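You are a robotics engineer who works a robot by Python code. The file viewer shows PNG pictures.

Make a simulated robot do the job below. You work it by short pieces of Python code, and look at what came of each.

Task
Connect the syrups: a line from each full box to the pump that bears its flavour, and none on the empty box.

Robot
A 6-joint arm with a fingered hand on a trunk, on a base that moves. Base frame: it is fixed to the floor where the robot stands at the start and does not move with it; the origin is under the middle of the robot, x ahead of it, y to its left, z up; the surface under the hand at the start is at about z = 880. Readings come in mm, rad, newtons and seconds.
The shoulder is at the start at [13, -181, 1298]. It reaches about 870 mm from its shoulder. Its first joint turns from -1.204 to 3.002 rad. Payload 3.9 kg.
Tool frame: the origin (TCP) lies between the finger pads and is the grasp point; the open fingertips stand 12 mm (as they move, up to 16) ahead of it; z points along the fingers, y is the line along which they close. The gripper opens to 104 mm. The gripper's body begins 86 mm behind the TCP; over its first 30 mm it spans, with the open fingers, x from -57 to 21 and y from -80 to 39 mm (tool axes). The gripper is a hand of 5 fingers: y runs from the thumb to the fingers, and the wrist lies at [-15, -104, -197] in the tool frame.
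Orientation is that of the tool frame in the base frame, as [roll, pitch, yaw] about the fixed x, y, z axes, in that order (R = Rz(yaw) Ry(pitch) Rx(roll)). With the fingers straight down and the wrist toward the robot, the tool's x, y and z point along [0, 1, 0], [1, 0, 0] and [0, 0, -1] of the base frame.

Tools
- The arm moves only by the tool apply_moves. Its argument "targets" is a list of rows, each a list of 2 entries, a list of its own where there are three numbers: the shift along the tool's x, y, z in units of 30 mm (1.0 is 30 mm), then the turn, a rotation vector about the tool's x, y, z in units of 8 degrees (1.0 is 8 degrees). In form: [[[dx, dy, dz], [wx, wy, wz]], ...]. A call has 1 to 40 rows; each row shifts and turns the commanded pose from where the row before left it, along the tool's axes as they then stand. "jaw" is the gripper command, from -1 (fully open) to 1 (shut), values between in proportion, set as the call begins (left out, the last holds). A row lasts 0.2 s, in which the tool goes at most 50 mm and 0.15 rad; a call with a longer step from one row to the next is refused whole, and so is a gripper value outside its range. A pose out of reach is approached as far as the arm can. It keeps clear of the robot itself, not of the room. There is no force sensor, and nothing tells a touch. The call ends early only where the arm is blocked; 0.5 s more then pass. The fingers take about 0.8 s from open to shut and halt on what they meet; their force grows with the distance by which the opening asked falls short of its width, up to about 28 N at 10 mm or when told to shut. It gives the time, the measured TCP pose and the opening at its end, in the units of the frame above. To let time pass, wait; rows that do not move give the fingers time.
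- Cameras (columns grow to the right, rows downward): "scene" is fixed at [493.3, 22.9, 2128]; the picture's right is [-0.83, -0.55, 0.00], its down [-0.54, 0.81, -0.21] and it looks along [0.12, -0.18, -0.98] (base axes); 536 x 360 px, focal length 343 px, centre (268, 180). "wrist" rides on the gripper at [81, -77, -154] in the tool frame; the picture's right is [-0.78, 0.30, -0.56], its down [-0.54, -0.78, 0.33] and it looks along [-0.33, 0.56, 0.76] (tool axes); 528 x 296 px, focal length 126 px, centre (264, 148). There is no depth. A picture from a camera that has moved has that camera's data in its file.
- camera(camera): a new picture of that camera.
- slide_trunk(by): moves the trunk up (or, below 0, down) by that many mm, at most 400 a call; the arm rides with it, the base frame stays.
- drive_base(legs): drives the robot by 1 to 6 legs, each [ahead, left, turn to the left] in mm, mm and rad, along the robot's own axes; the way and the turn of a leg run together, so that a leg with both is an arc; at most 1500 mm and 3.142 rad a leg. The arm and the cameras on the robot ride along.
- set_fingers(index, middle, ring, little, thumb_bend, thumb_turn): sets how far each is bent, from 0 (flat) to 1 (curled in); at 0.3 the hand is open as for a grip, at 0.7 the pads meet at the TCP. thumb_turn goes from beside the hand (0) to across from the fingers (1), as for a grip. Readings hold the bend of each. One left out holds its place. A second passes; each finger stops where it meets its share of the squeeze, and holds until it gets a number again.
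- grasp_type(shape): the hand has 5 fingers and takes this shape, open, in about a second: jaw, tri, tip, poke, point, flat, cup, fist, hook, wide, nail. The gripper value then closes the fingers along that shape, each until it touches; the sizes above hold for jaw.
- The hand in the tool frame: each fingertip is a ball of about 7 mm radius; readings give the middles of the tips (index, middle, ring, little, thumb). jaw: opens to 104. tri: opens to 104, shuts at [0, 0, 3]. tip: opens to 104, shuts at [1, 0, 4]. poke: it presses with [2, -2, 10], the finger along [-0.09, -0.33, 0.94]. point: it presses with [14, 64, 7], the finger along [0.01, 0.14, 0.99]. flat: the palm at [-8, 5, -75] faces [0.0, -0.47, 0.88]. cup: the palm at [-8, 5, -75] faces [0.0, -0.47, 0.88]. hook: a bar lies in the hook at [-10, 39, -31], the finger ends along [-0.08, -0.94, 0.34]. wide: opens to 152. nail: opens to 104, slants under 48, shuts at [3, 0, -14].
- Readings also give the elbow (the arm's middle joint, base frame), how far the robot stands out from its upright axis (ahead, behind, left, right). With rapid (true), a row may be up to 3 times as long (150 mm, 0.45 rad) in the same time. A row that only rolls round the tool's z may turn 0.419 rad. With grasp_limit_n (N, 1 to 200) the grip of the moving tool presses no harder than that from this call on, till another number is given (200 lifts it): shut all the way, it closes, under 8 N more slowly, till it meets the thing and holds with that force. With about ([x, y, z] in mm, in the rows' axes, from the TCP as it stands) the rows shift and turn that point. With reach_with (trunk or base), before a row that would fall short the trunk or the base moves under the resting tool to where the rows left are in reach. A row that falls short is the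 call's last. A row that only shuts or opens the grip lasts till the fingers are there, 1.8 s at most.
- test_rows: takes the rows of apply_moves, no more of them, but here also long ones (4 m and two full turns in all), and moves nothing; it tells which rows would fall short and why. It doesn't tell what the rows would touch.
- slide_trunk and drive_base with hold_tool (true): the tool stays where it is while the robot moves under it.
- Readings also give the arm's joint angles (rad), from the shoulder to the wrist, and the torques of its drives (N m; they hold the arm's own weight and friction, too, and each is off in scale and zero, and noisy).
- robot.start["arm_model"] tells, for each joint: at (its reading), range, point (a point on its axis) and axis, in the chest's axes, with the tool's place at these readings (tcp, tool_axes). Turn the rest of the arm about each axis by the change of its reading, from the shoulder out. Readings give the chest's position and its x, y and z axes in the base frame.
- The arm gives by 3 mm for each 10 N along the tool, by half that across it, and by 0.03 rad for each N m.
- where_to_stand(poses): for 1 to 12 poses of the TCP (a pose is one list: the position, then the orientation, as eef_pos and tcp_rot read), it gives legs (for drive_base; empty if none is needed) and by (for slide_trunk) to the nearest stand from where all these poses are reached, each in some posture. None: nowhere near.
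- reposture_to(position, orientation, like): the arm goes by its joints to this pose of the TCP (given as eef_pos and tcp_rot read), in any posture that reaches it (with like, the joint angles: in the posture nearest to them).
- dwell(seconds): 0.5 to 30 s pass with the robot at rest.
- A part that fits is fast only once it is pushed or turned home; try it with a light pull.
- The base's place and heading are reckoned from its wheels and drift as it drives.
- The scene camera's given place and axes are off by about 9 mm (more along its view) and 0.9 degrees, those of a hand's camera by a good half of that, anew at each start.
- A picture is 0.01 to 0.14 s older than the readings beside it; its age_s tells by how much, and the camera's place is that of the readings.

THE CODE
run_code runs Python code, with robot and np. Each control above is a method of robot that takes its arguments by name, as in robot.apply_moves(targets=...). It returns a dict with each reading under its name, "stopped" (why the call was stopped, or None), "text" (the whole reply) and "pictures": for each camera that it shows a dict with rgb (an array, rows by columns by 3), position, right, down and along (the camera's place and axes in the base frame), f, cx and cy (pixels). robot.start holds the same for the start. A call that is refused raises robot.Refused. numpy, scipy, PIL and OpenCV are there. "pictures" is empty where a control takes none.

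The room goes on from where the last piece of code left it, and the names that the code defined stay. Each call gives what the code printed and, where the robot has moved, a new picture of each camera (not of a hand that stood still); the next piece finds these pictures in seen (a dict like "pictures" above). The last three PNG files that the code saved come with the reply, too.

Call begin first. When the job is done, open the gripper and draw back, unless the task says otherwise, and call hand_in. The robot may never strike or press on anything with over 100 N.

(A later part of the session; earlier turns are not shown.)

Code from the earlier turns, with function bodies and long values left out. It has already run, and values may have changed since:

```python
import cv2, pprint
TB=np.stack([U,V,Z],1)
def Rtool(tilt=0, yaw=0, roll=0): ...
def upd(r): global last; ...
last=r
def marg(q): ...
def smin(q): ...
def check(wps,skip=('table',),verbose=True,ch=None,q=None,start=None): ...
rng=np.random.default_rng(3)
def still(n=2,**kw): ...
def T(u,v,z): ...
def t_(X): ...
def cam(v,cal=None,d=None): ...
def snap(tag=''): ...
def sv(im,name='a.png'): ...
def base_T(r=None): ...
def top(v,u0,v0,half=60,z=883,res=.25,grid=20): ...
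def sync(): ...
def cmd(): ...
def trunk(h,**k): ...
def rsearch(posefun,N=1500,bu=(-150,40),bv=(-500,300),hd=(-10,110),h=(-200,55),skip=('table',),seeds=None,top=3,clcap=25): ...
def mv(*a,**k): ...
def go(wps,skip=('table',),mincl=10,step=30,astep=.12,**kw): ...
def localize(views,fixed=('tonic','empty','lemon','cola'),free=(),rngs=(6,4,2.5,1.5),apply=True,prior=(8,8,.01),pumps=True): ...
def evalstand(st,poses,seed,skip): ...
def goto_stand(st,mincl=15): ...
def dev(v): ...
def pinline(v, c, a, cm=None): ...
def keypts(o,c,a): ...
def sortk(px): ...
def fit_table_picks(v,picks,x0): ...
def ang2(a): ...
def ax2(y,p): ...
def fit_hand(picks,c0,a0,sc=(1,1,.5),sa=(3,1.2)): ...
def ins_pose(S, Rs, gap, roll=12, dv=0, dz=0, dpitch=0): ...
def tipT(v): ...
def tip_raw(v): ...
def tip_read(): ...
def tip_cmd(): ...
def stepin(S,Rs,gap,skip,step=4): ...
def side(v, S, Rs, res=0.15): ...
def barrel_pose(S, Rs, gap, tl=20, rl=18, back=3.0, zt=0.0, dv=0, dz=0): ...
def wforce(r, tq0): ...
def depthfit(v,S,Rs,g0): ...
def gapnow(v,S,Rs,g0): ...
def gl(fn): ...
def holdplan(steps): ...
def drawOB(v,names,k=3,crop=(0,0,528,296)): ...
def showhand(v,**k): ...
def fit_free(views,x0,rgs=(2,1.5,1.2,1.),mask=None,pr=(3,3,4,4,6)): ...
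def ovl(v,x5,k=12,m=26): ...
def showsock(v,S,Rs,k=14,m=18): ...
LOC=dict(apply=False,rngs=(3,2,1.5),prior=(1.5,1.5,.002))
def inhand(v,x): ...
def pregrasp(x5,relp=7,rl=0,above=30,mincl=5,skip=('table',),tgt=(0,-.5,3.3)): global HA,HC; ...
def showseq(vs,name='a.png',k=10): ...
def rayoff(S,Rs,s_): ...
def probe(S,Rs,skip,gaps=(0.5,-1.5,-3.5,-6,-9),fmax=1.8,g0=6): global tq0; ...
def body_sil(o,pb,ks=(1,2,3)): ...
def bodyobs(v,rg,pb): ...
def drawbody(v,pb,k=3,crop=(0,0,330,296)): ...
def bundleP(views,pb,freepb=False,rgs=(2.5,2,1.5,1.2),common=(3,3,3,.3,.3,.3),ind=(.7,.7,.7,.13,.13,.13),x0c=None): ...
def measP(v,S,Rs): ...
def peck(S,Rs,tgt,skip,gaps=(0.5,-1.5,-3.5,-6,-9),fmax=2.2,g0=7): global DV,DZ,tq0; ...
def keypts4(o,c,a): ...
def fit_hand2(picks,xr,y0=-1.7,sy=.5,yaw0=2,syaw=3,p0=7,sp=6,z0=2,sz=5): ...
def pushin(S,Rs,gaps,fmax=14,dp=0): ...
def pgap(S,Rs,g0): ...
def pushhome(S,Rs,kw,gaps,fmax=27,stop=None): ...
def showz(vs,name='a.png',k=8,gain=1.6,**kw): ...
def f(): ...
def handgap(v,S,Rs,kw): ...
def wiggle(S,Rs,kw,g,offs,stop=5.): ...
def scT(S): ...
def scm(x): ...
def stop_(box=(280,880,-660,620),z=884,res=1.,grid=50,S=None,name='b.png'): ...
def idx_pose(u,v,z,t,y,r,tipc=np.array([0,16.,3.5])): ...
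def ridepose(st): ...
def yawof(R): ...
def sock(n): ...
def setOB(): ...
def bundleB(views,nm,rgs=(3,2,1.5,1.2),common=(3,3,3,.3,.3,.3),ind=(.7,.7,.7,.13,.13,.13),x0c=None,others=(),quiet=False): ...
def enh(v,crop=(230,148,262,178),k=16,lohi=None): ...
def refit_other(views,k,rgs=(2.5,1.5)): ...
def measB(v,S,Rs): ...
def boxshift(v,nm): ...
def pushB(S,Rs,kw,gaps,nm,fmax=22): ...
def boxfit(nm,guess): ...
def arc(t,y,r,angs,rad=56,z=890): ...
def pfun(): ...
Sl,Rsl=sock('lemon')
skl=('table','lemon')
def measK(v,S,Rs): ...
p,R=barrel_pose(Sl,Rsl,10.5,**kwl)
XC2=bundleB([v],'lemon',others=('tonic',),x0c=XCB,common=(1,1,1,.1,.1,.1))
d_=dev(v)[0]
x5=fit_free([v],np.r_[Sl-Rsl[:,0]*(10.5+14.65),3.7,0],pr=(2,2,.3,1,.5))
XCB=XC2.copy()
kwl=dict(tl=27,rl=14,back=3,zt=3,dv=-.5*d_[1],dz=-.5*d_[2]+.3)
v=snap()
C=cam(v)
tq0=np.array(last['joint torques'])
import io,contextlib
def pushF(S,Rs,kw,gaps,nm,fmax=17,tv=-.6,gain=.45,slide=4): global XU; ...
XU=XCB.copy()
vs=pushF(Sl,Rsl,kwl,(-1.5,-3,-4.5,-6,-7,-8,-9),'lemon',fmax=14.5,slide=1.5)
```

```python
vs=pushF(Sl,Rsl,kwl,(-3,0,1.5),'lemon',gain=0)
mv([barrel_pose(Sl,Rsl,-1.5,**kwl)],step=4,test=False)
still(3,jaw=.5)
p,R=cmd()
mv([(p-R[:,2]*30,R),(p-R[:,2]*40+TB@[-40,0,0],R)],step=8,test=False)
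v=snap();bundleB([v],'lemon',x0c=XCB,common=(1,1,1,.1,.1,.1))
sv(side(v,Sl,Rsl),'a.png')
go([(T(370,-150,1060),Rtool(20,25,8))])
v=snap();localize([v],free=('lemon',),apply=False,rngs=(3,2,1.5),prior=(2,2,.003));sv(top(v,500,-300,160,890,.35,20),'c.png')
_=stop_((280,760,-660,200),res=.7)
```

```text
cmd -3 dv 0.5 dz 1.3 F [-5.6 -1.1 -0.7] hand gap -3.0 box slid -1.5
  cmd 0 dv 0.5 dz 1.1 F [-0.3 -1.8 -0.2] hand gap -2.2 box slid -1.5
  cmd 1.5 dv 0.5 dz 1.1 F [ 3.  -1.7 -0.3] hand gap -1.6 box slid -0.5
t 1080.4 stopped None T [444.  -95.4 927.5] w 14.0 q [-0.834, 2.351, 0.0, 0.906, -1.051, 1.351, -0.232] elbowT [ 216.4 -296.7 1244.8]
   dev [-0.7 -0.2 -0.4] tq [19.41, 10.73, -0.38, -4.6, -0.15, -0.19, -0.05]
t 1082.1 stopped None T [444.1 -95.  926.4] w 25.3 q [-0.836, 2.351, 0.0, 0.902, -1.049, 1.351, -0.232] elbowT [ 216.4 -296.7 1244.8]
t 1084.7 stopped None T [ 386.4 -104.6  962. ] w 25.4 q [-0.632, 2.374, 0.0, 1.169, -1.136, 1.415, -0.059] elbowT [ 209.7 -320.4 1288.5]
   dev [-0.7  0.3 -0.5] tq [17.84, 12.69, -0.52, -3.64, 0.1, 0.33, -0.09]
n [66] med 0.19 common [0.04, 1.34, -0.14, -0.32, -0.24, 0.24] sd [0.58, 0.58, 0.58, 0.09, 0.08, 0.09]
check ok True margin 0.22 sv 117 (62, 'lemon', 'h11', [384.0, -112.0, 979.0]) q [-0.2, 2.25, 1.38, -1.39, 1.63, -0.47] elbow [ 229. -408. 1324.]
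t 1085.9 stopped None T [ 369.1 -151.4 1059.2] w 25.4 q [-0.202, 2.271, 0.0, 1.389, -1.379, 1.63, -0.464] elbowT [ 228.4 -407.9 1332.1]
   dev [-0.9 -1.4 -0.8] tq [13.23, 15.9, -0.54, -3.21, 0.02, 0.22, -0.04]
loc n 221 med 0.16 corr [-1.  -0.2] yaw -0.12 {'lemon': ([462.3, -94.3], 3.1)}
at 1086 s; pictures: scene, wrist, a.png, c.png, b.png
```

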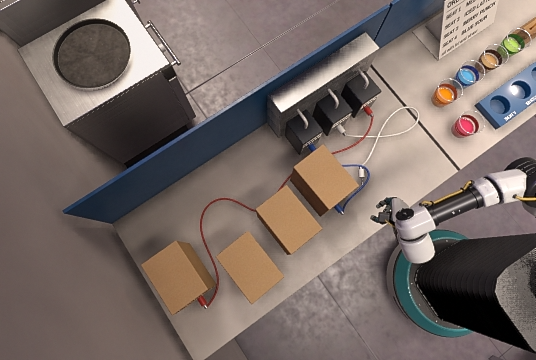

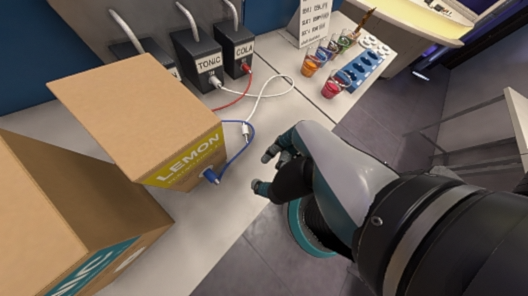

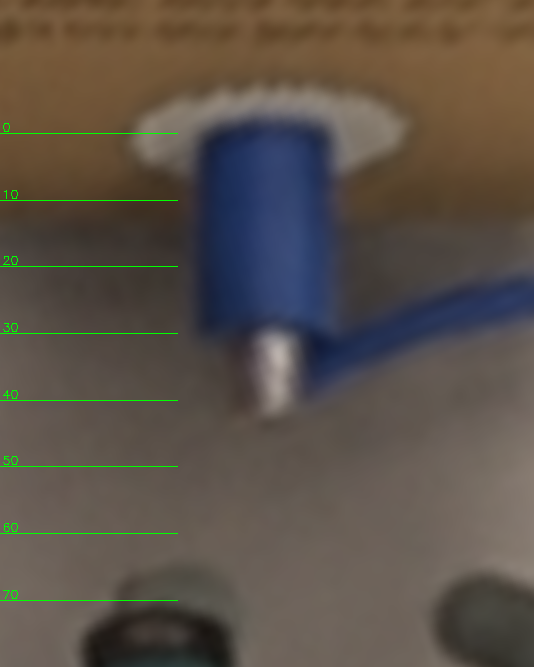

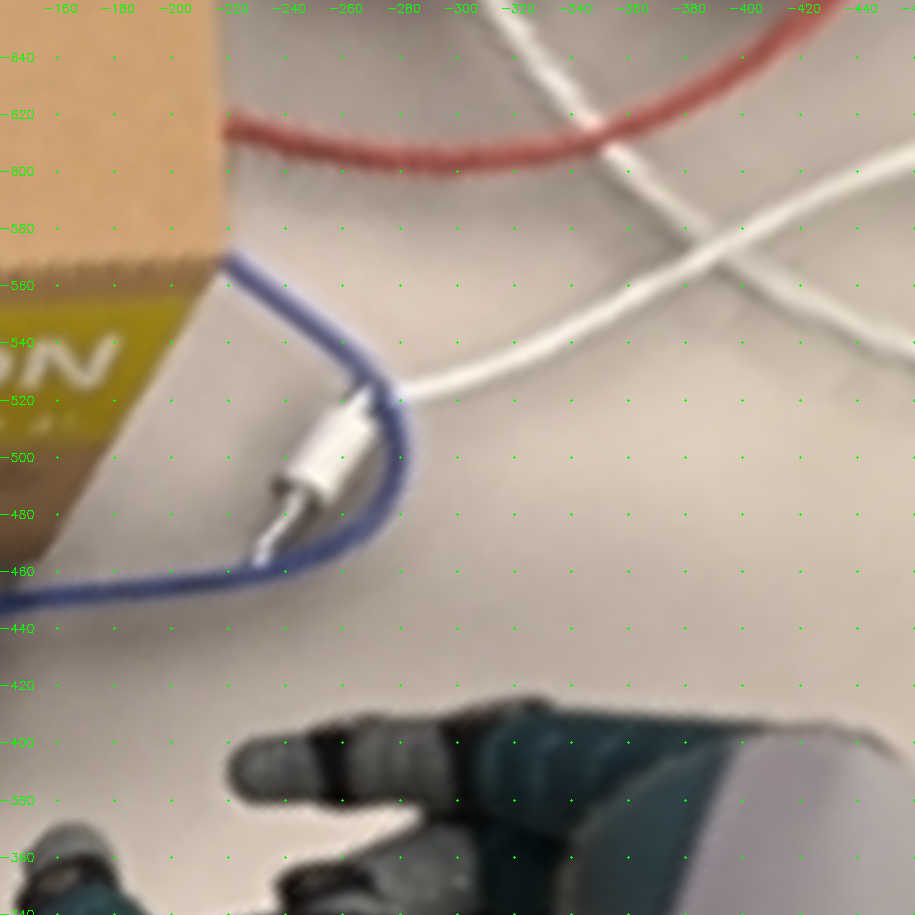

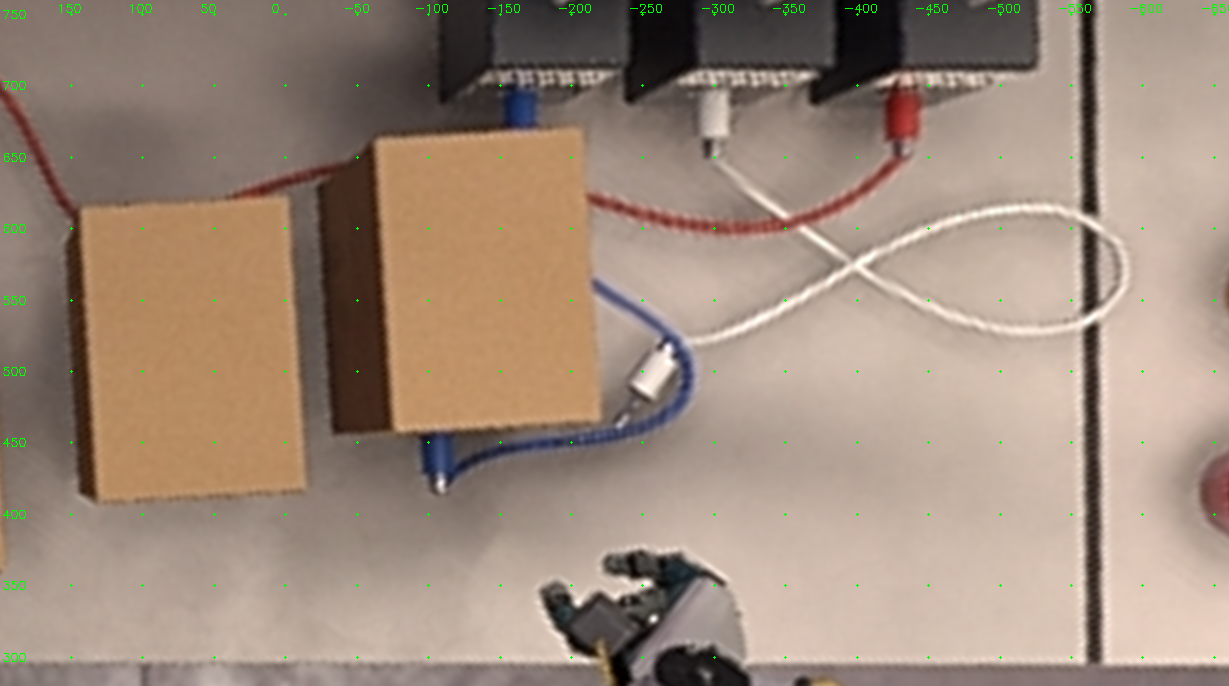

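```python
def pfun():
    t,r=rng.uniform(-10,20),0
    return [(T(532,-320,892),Rtool(t,110,r)),(T(510,-410,905),Rtool(t,105,r)),(T(430,-390,1000),Rtool(t,100,r)),(T(385,-320,895),Rtool(t,85,r))],(t,),0
rsearch(pfun,N=4000,bu=(-450,0),bv=(-560,-200),hd=(10,90),h=(-230,0),seeds=['upF'],top=8)
```

```text
upF 10
    89 [-289.0, -544.0, 64.0, -205.0] [-6.0] 0.24 51 (74, 'table', 'h3') [-0.67, 2.19, 0.9, -0.98, 0.63, -2.74]
    79 [-254.0, -486.0, 58.0, -170.0] [-7.0] 0.11 52 (74, 'table', 'h3') [-0.71, 2.26, 1.1, -1.12, 0.51, -2.56]
    74 [-255.0, -369.0, 48.0, -114.0] [-8.0] 0.06 49 (74, 'table', 'h3') [-0.96, 2.32, 1.08, -0.93, 0.31, -2.77]
    73 [-237.0, -555.0, 63.0, -228.0] [-9.0] 0.1 38 (74, 'table', 'h3') [-0.43, 2.24, 1.17, -1.3, 0.73, -2.44]
    71 [-226.0, -513.0, 55.0, -229.0] [2.0] 0.07 38 (71, 'table', 'h2') [-0.4, 2.24, 1.27, -1.11, 0.56, -2.53]
    70 [-295.0, -550.0, 61.0, -132.0] [-2.0] 0.0 54 (73, 'table', 'h2') [-1.14, 2.32, 0.71, -0.41, 0.47, -3.0]
    70 [-254.0, -497.0, 56.0, -177.0] [-8.0] 0.0 71 (74, 'table', 'h3') [-0.75, 2.35, 1.07, -1.05, 0.52, -2.58]
    66 [-266.0, -444.0, 53.0, -223.0] [-1.0] 0.04 34 (34, 'table', 'elbow') [-0.45, 2.18, 1.15, -1.02, 0.57, -2.78]
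at 1086 s; pictures: none, as the robot has not moved
```

```python
PW=[(T(530,-318,960),Rtool(-6,108,0)),(T(530,-318,892),Rtool(-6,108,0)),(T(510,-410,905),Rtool(-6,100,0)),(T(430,-390,1000),Rtool(-6,95,0)),(T(385,-330,895),Rtool(-6,85,0))]
for st in [(-280,-535,62,-195),(-270,-540,63,-190),(-260,-540,62,-200)]:
    E,m,sm,cl,qs=evalstand(st,PW,[-0.67,2.19,0.9,-0.98,0.63,-2.74],('table',));print(st,round(E),cl,[round(float(marg(q)),2) for q in qs],[round(smin(q)) for q in qs])
st=np.array([-275,-538,63,-195.])
go([(T(350,-130,1150),Rtool(10,70,5))])
p,R=ridepose(st);print(t_(p),yawof(R))
goto_stand(st);trunk(-195);sync()
v=snap();localize([v]);sync();print(base_T(),t_(cmd()[0]))
go([(T(480,-350,1050),Rtool(-6,90,0)),(T(528,-320,950),Rtool(-6,108,0))],jaw=.6)
v=snap();localize([v],**LOC);print(dev(v));sv(top(v,520,-300,80,888,.2,10),'a.png')
```

```text
(-280, -535, 62, -195) 0 (74, 'table', 'h3') [0.29, 0.31, 0.58, 0.5, 0.2] [75, 68, 68, 82, 120]
(-270, -540, 63, -190) 0 (74, 'table', 'h3') [0.32, 0.33, 0.62, 0.54, 0.21] [77, 69, 63, 74, 120]
(-260, -540, 62, -200) 0 (74, 'table', 'h3') [0.29, 0.31, 0.61, 0.5, 0.17] [81, 74, 65, 82, 124]
check ok True margin 0.25 sv 118 (69, 'lemon', 'h11', [368.0, -148.0, 1068.0]) q [0.02, 2.31, 1.37, -1.4, 1.53, -1.37] elbow [ 215. -449. 1354.]
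t 1087.7 stopped None T [ 347.3 -130.5 1149.7] w 25.4 q [0.016, 2.325, 0.0, 1.381, -1.393, 1.531, -1.363] elbowT [ 214.9 -451.6 1358.2]
   dev [-2.7 -0.5 -0.3] tq [12.25, 15.79, -0.42, -3.22, -0.15, -0.19, -0.03]
[ 396.4 -404.8 1150. ] 46.25620490722259
drive clearance (115, 'lemon', 'h11')
t 1090.1 stopped None T [ 395.8 -403.2 1147.8] w 25.4 q [0.017, 2.325, 0.0, 1.382, -1.395, 1.531, -1.36] elbowT [ 146.4 -646.  1356.1]
base [-271.  -540.9   63.3]
t 1091.3 stopped None T [ 395.1 -404.3 1111.2] w 25.4 q [0.122, 2.297, 0.0, 1.417, -1.428, 1.569, -1.358] elbowT [ 150.3 -648.6 1309.5]
loc n 152 med 0.11 corr [ 0.8 -0.8] yaw -0.22 {}
(-270.64451206851305, -539.064410071037, 63.06544304693863) [ 396.7 -405.7 1111.4]
check ok True margin 0.25 sv 76 (85, 'lemon', 'h8', [528.0, -320.0, 950.0]) q [-0.54, 2.24, 0.98, -1.07, 0.74, -2.64] elbow [ 214. -549. 1231.]
t 1094.7 stopped None T [ 529.6 -319.   947.8] w 22.2 q [-0.522, 2.248, 0.0, 0.995, -1.103, 0.74, -2.602] elbowT [ 213.6 -551.8 1232.5]
   dev [ 1.6  1.  -2.2] tq [18.6, 14.45, -0.44, -3.79, 0.25, -0.51, 0.02]
loc n 108 med 0.10 corr [-0.2 -1.2] yaw 0.06 {}
(array([ 2.3, -0.3, -2.5]), array([ 0.2, -0.2, -0.2]))
at 1095 s; pictures: scene, wrist, a.png
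```

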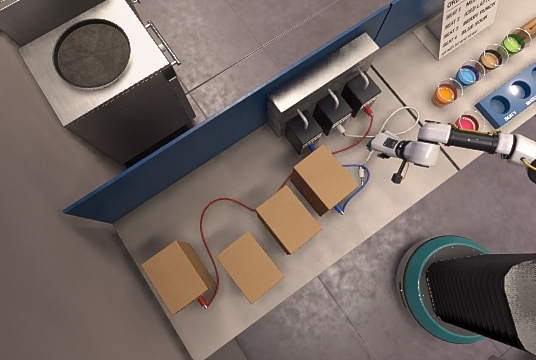

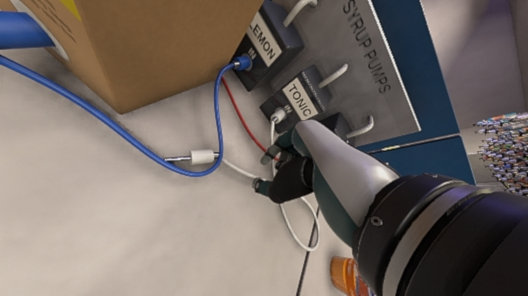

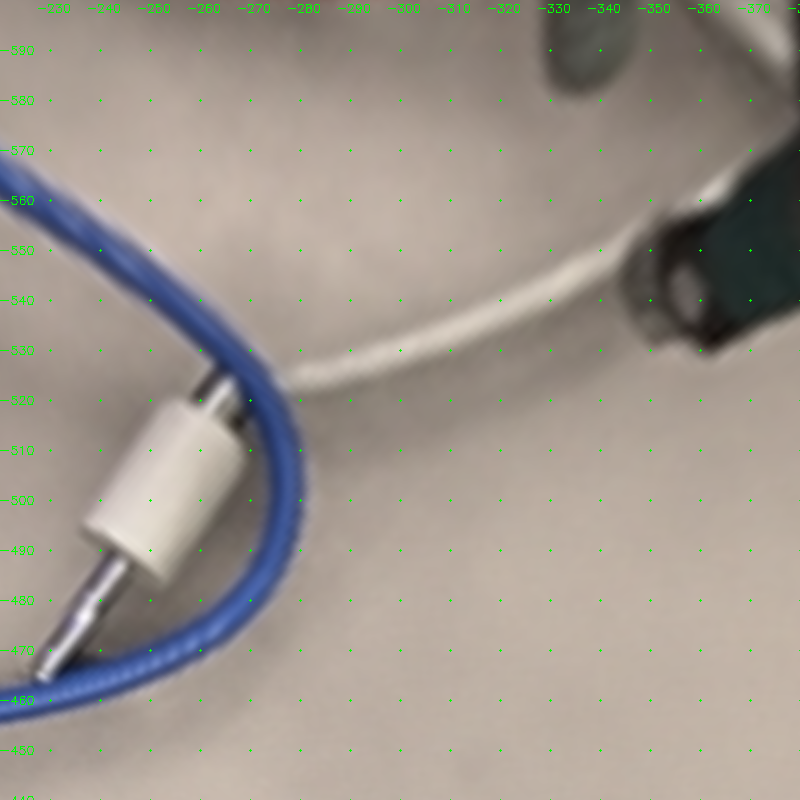

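```python
Rw=Rtool(-6,108,0)
go([(T(530,-305,915),Rw),(T(530,-305,894),Rw)],step=10)
va=snap();localize([va],**LOC);print(dev(va))
still(5,jaw=1,grasp_limit_n=13);vb=snap();print(last['fingertips'])
go([(T(536,-315,906),Rw),(T(552,-345,912),Rw)],step=6)
vc=snap();print(last['fingertips'])
sv(np.hstack([cv2.resize(w['rgb'][110:220,180:310],None,fx=3.5,fy=3.5,interpolation=cv2.INTER_CUBIC) for w in (va,vb,vc)]),'a.png')
```

```text
check ok True margin 0.30 sv 71 (64, 'lemon', 'h8', [530.0, -305.0, 915.0]) q [-0.69, 2.27, 0.96, -1.03, 0.62, -2.59] elbow [ 222. -524. 1209.]
t 1096.5 stopped None T [ 531.9 -304.8  892.9] w 22.3 q [-0.686, 2.274, 0.0, 0.965, -1.031, 0.623, -2.581] elbowT [ 220.7 -526.5 1209.2]
   dev [ 1.9  0.2 -1.1] tq [18.1, 12.57, -0.44, -4.24, 0.39, -0.43, -0.05]
loc n 98 med 0.08 corr [-0.1 -0.9] yaw 0.05 {}
(array([ 2.2, -0.6, -1. ]), array([-0. , -0.1,  0.3]))
t 1098.9 stopped None T [ 531.7 -305.1  893.2] w 0.0 q [-0.688, 2.276, 0.0, 0.962, -1.026, 0.625, -2.585] elbowT [ 220.7 -526.5 1209.2]
[[1.1, 3.3, 4.0], [-8.9, -3.6, -57.0], [-24.7, -6.4, -64.2], [-37.2, -5.5, -68.7], [-0.1, -7.5, 4.4]]
check ok True margin 0.29 sv 66 (71, 'lemon', 'h8', [536.0, -315.0, 906.0]) q [-0.61, 2.18, 0.92, -1.03, 0.66, -2.71] elbow [ 226. -556. 1205.]
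t 1101.8 stopped None T [ 554.5 -345.1  910.6] w 0.0 q [-0.607, 2.183, 0.0, 0.93, -1.045, 0.663, -2.702] elbowT [ 224.4 -556.4 1206.6]
   dev [ 2.5 -0.1 -1.4] tq [18.21, 15.43, -0.39, -3.82, 0.34, -0.52, 0.07]
[[1.8, 4.8, 4.1], [-7.4, -2.3, -58.2], [-25.0, -3.7, -66.1], [-37.0, -6.0, -69.3], [0.0, -8.6, 3.8]]
at 1102 s; pictures: scene, wrist, a.png
```

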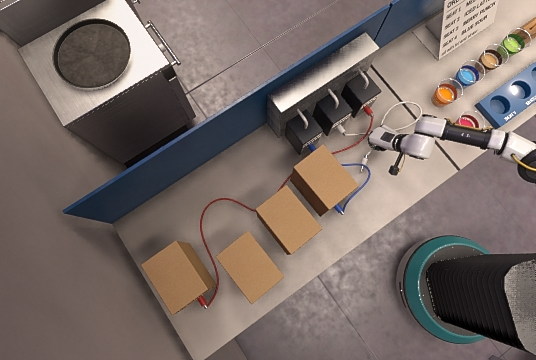

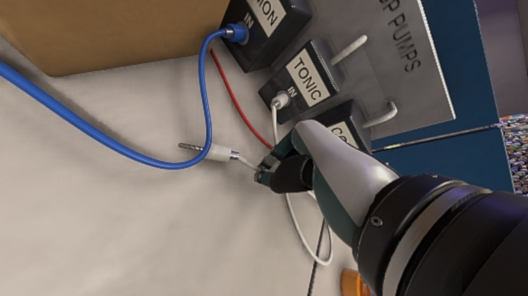

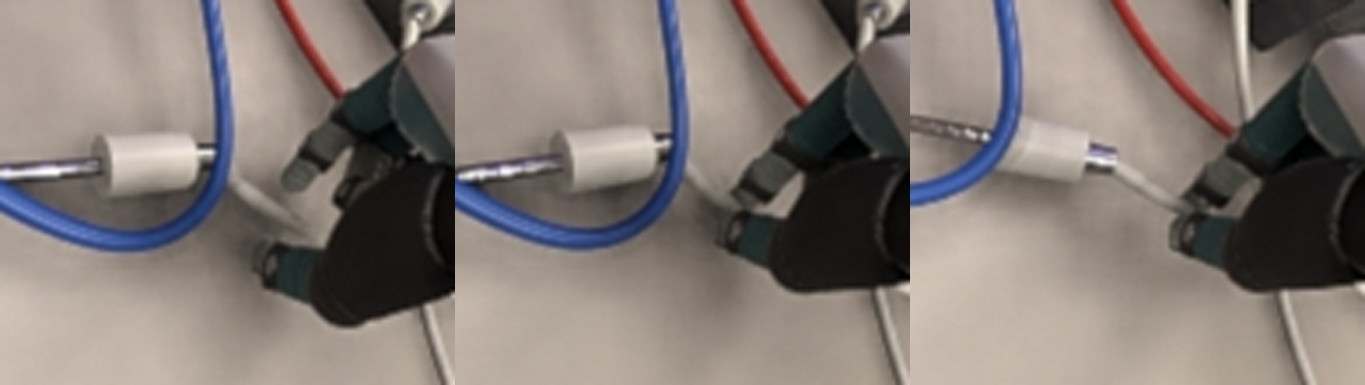

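```python
go([(T(560,-385,915),Rw),(T(550,-410,935),Rtool(-6,105,0))],step=8)
vc=snap();print(last['fingertips'])
go([(T(490,-410,985),Rtool(-6,98,0)),(T(430,-385,985),Rtool(-6,92,0))],step=10)
vd=snap();print(last['fingertips'])
sv(vc['rgb'],'a.png');_=stop_((280,760,-660,200),res=.7)
```

```text
check ok True margin 0.25 sv 63 (72, 'p3', 'h0', [560.0, -385.0, 915.0]) q [-0.3, 2.0, 1.03, -1.37, 0.81, -2.64] elbow [ 224. -627. 1201.]
t 1104.4 stopped None T [ 552.3 -410.8  934.3] w 0.0 q [-0.3, 2.009, 0.0, 1.044, -1.388, 0.815, -2.616] elbowT [ 221.5 -631.1 1200.8]
   dev [ 2.3 -0.8 -0.7] tq [13.27, 19.62, -0.52, -3.26, 0.41, -0.45, -0.05]
[[0.8, 5.0, 4.4], [-7.4, -2.3, -58.2], [-25.0, -3.7, -66.1], [-37.0, -6.0, -69.3], [0.0, -8.6, 3.8]]
check ok True margin 0.46 sv 67 (99, 'p3', 'h0', [535.0, -410.0, 948.0]) q [0.01, 2.08, 1.51, -1.69, 1.21, -2.0] elbow [ 198. -653. 1245.]
t 1108.7 stopped None T [ 431.4 -383.9  982.9] w 0.0 q [-0.005, 2.093, 0.0, 1.515, -1.684, 1.204, -1.993] elbowT [ 196.9 -647.5 1251.7]
   dev [ 1.4  1.1 -2.1] tq [12.32, 18.45, -0.44, -2.6, -0.12, -0.21, 0.05]
[[0.8, 5.0, 4.4], [-7.4, -2.3, -58.2], [-25.0, -3.7, -66.1], [-37.0, -6.0, -69.3], [0.0, -8.6, 3.8]]
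at 1110 s; pictures: scene, wrist, a.png, b.png
```

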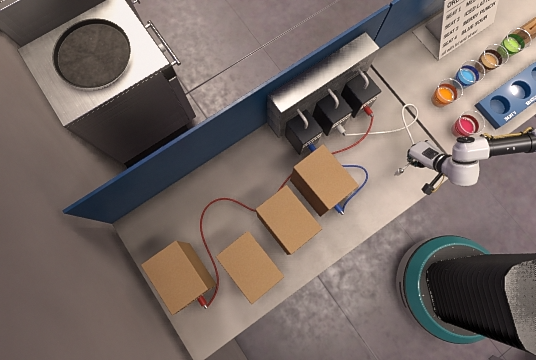

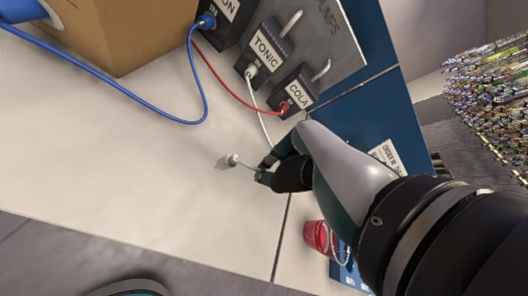

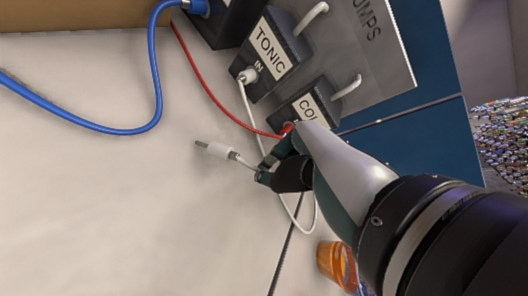

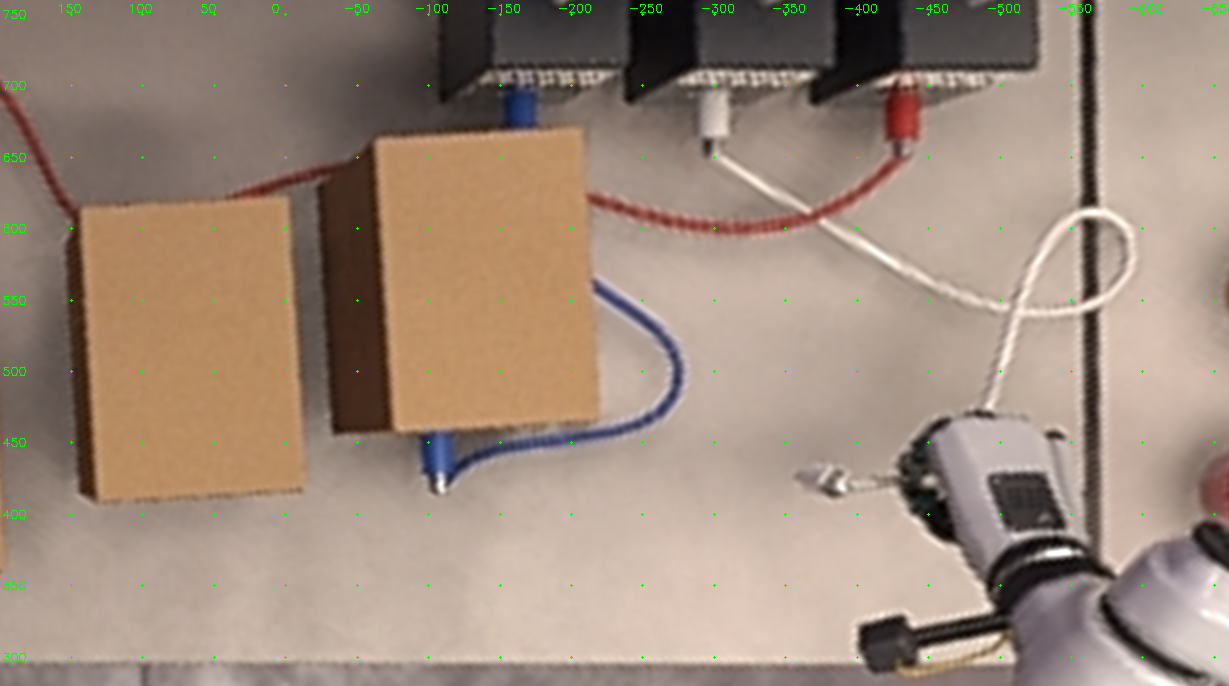

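```python
go([(T(440,-330,1040),Rtool(-6,90,-5)),(T(410,-275,1050),Rtool(-6,88,-12))],step=10)
vd=snap();print(last['fingertips']);_=stop_((280,760,-660,200),res=.7)
```

```text
check ok False margin 0.00 sv 97 (102, 'lemon', 'h11', [410.0, -275.0, 1050.0]) q [-0.28, 2.57, 1.4, -1.43, 1.06, -1.74] elbow [ 141. -521. 1329.]
Traceback (most recent call last):
  File "code325", line 1, in <module>
    go([(T(440,-330,1040),Rtool(-6,90,-5)),(T(410,-275,1050),Rtool(-6,88,-12))],step=10)
    ~~^^^^^^^^^^^^^^^^^^^^^^^^^^^^^^^^^^^^^^^^^^^^^^^^^^^^^^^^^^^^^^^^^^^^^^^^^^^^^^^^^^
  File "code69", line 10, in go
    if not ok or cl[0]<mincl or sm<12: raise Halt('own check')
                                       ^^^^^^^^^^^^^^^^^^^^^^^
Halt: own check
at 1110 s; pictures: none, as the robot has not moved
```

```python
go([(T(440,-350,1030),Rtool(-6,86,-8))],step=10)
st=(-262,-540,70);p,R=ridepose(st);print(t_(p),yawof(R))
goto_stand(st);sync()
vd=snap();localize([vd]);sync();print(last['fingertips'],t_(cmd()[0]));_=stop_((280,760,-660,200),res=.7)
```

```text
check ok True margin 0.24 sv 98 (153, 'lemon', 'h8', [440.0, -350.0, 1030.0]) q [-0.14, 2.33, 1.44, -1.6, 1.15, -1.83] elbow [ 172. -592. 1300.]
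t 1112.4 stopped None T [ 441.3 -349.4 1028.8] w 0.0 q [-0.145, 2.342, 0.0, 1.445, -1.595, 1.15, -1.819] elbowT [ 170.3 -589.2 1304.6]
   dev [ 1.3  0.6 -1.2] tq [15.59, 14.93, -0.41, -3.43, -0.47, -0.14, 0.0]
[ 420.6 -266.5 1030. ] 92.09651225905678
drive clearance (85, 'lemon', 'h1')
t 1116.1 stopped None T [ 421.  -266.1 1030.1] w 0.0 q [-0.145, 2.344, 0.0, 1.445, -1.593, 1.15, -1.82] elbowT [ 181.3 -538.8 1302.1]
base [-260.7 -543.4   70.1]
loc n 165 med 0.17 corr [-0.4 -1.1] yaw 0.23 {}
[[0.8, 5.0, 4.4], [-7.4, -2.3, -58.2], [-25.0, -3.7, -66.1], [-37.0, -6.0, -69.3], [0.0, -8.6, 3.8]] [ 421.5 -266.6 1028.7]
at 1118 s; pictures: scene, wrist, b.png
```

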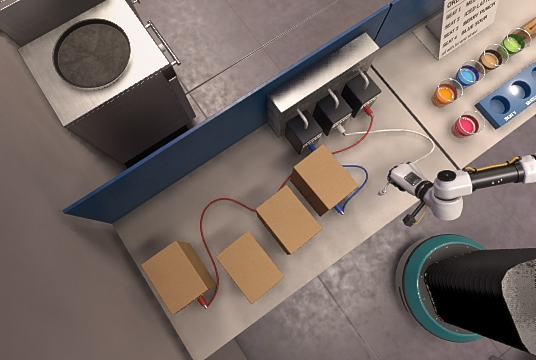

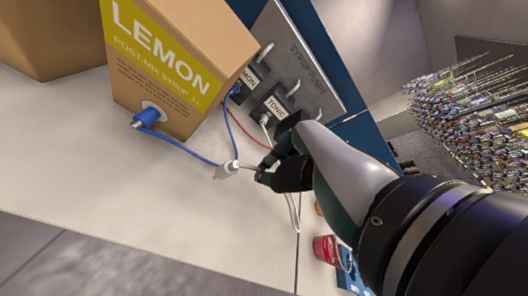

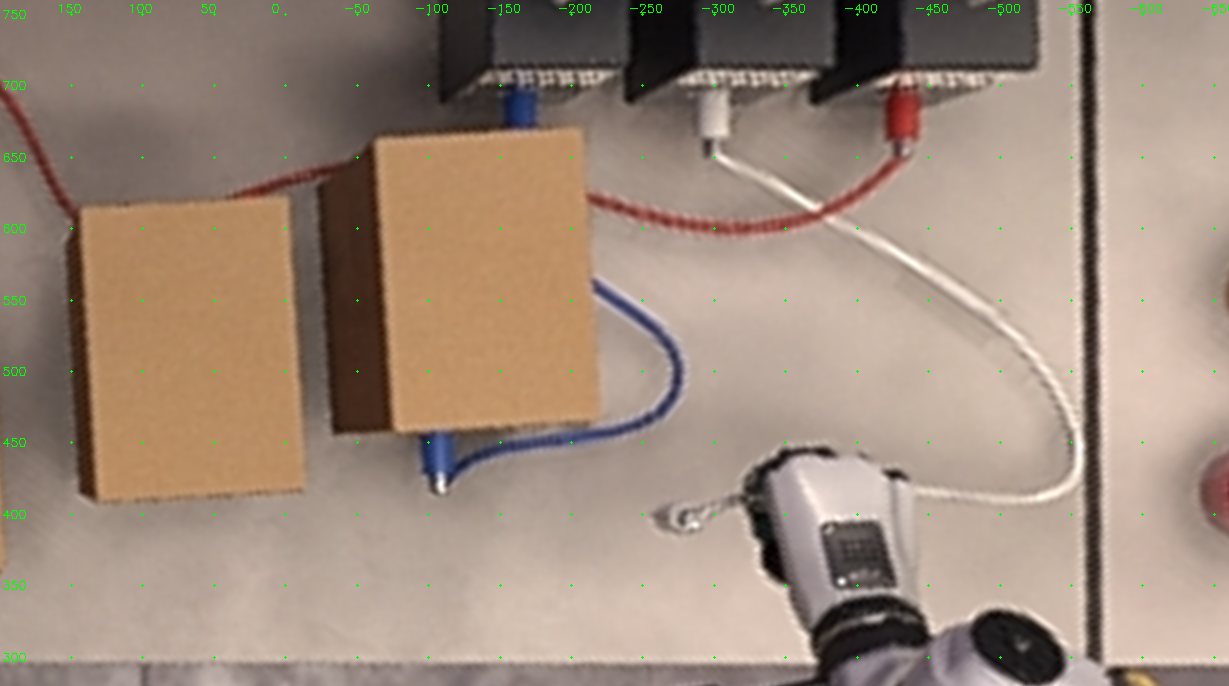

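```python
wp=[(T(428,-315,1000),Rtool(-4,92,0)),(T(428,-322,962),Rtool(-4,92,0))]
go(wp,step=10)
va=snap()
go([(T(408,-332,948),Rtool(-4,90,0)),(T(385,-342,925),Rtool(-4,88,0)),(T(368,-348,895),Rtool(-4,85,0))],step=7)
vb=snap();print(last['fingertips'])
sv(np.hstack([cv2.resize(w['rgb'][110:220,180:310],None,fx=4,fy=4,interpolation=cv2.INTER_CUBIC) for w in (va,vb)]),'a.png');_=stop_((280,760,-660,200),res=.7)
```

```text
check ok True margin 0.32 sv 63 (100, 'lemon', 'h1', [424.0, -283.0, 1019.0]) q [0.04, 1.97, 1.51, -1.8, 1.28, -1.9] elbow [ 228. -611. 1216.]
t 1120.8 stopped None T [ 427.2 -323.1  961.2] w 0.0 q [0.037, 1.988, 0.0, 1.525, -1.796, 1.283, -1.881] elbowT [ 225.  -610.9 1219.7]
   dev [-0.8 -1.1 -0.8] tq [12.41, 19.0, -0.44, -1.9, -0.23, -0.09, 0.06]
check ok False margin 0.44 sv 8 (77, 'table', 'h2', [368.0, -348.0, 895.0]) q [0.11, 1.77, 1.79, -2.03, 1.53, -1.58] elbow [ 247. -636. 1099.]
Traceback (most recent call last):
  File "code327", line 4, in <module>
    go([(T(408,-332,948),Rtool(-4,90,0)),(T(385,-342,925),Rtool(-4,88,0)),(T(368,-348,895),Rtool(-4,85,0))],step=7)
    ~~^^^^^^^^^^^^^^^^^^^^^^^^^^^^^^^^^^^^^^^^^^^^^^^^^^^^^^^^^^^^^^^^^^^^^^^^^^^^^^^^^^^^^^^^^^^^^^^^^^^^^^^^^^^^^
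  File "code69", line 10, in go
    if not ok or cl[0]<mincl or sm<12: raise Halt('own check')
                                       ^^^^^^^^^^^^^^^^^^^^^^^
Halt: own check
at 1122 s; pictures: scene, wrist
```

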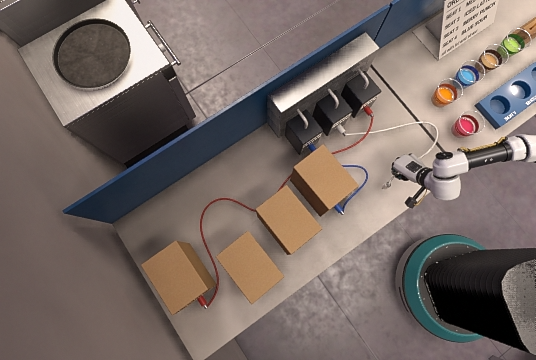

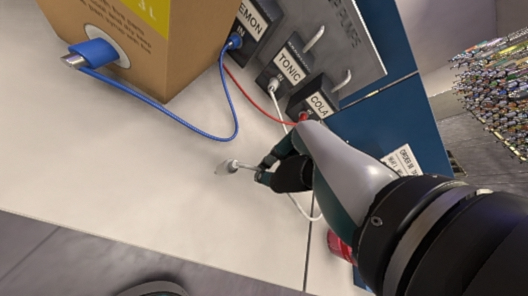

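```python
for y,t in [(70,-10),(65,-12),(75,-14)]:
    wp=[(T(408,-328,948),Rtool((t-4)/2,(90+y)/2,0)),(T(385,-335,925),Rtool(t,y+4,0)),(T(366,-338,895),Rtool(t,y,0))]
    ok,m,cl,q,sm=check(wp,start=cmd())
    if ok and sm>30 and m>.12: break
go(wp,step=7)
vb=snap();print(last['fingertips'])
sv(np.hstack([cv2.resize(w['rgb'][110:220,180:310],None,fx=4,fy=4,interpolation=cv2.INTER_CUBIC) for w in (va,vb)]),'a.png');_=stop_((280,760,-660,200),res=.7)
```

```text
check ok True margin 0.38 sv 73 (77, 'table', 'h3', [366.0, -338.0, 895.0]) q [-0.29, 2.19, 1.61, -1.63, 1.35, -1.36] elbow [ 218. -538. 1250.]
check ok True margin 0.38 sv 73 (77, 'table', 'h3', [366.0, -338.0, 895.0]) q [-0.29, 2.19, 1.61, -1.63, 1.35, -1.36] elbow [ 218. -538. 1250.]
t 1128.1 stopped None T [ 365.9 -339.   894.7] w 0.0 q [-0.291, 2.197, 0.0, 1.607, -1.614, 1.353, -1.353] elbowT [ 218.  -542.3 1253.7]
   dev [-0.1 -1.  -0.3] tq [14.88, 15.28, -0.37, -2.65, -0.08, 0.25, -0.02]
[[0.8, 5.0, 4.4], [-7.4, -2.3, -58.2], [-25.0, -3.7, -66.1], [-37.0, -6.0, -69.3], [0.0, -8.6, 3.8]]
at 1128 s; pictures: scene, wrist, a.png, b.png
```

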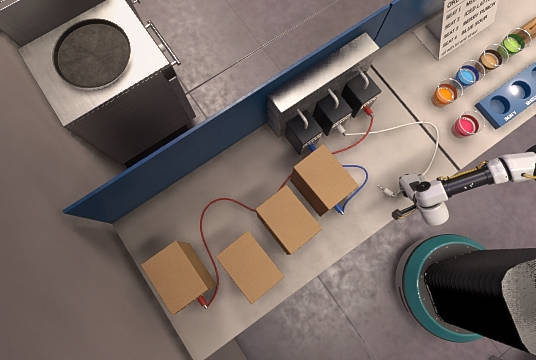

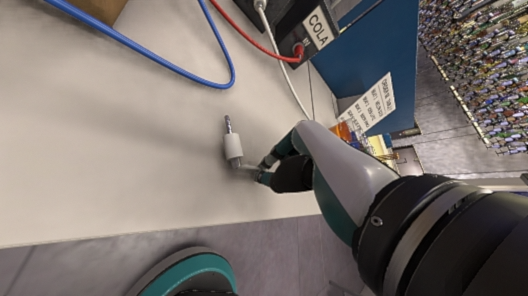

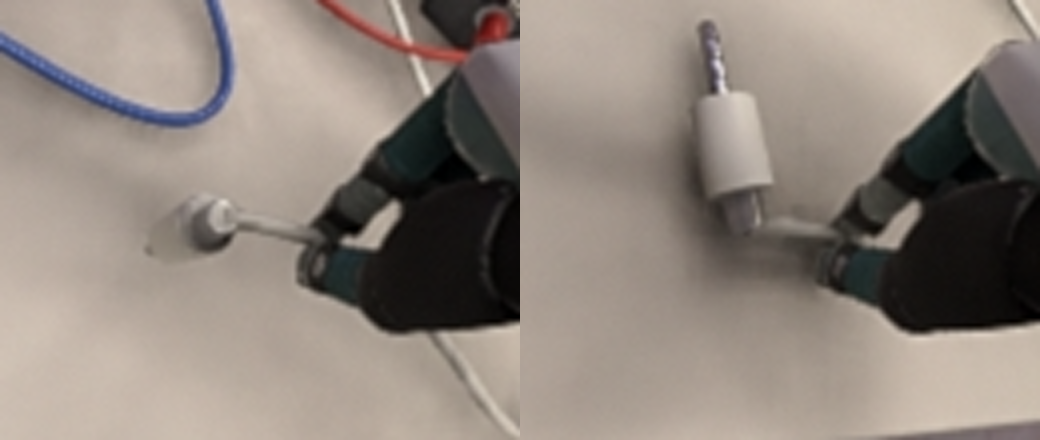

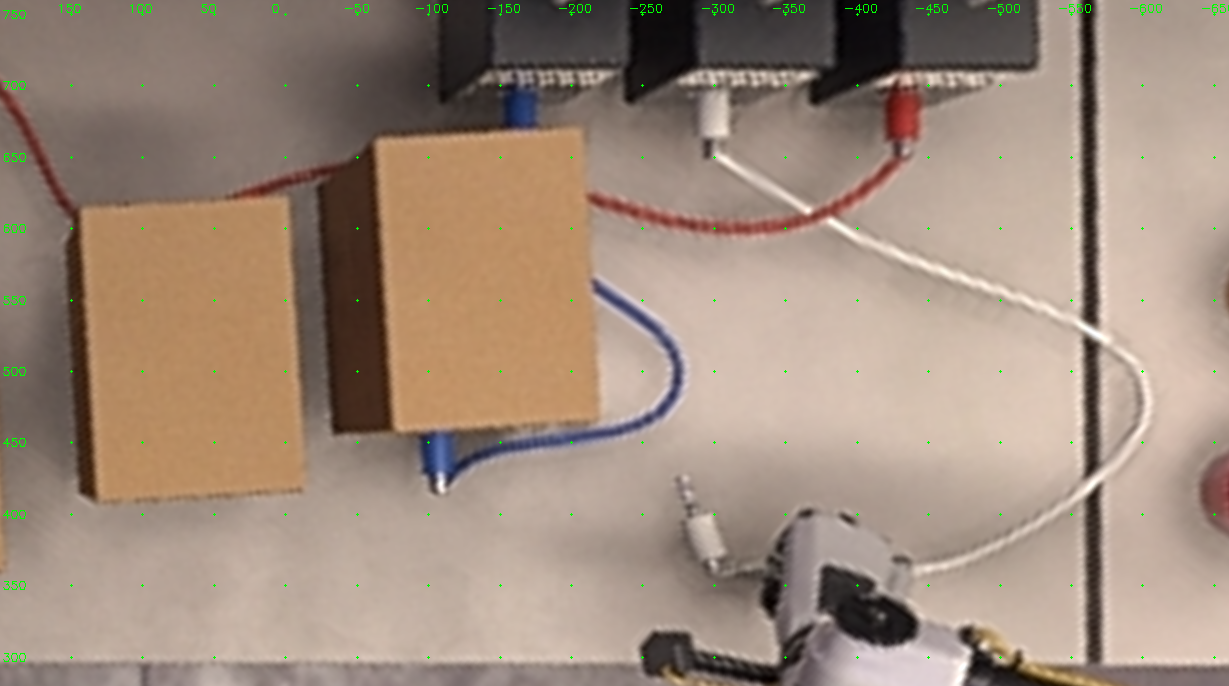

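```python
still(3,jaw=.55,grasp_limit_n=200);va=snap()
p,R=cmd();go([(p+[0,0,20],R),(T(365,-310,985),Rtool(0,45,0))],step=10)
upd(robot.dwell(seconds=1.))
v=snap();localize([v],**LOC);sv(top(v,390,-300,80,890,.2,10),'a.png');_=stop_((280,760,-660,200),res=.7)
```

```text
t 1129.8 stopped None T [ 364.5 -338.   895.3] w 23.7 q [-0.29, 2.197, 0.0, 1.607, -1.614, 1.353, -1.354] elbowT [ 218.  -542.3 1253.7]
check ok True margin 0.21 sv 100 (97, 'table', 'h3', [366.0, -338.0, 915.0]) q [-0.26, 2.35, 1.44, -1.36, 1.5, -1.1] elbow [ 187. -515. 1293.]
t 1132.4 stopped None T [ 365.4 -311.1  983.4] w 22.8 q [-0.25, 2.363, 0.0, 1.452, -1.351, 1.51, -1.087] elbowT [ 183.2 -515.9 1296.5]
   dev [ 0.4 -1.1 -1.6] tq [14.82, 13.75, -0.42, -3.04, -0.07, 0.18, -0.01]
t 1133.4 stopped None T [ 365.3 -310.7  983.7] w 22.8 q [-0.251, 2.365, 0.0, 1.45, -1.351, 1.51, -1.089] elbowT [ 185.9 -516.7 1296.6]
loc n 90 med 0.12 corr [-0.5  1.4] yaw -0.06 {}
at 1133 s; pictures: scene, wrist, a.png, b.png
```

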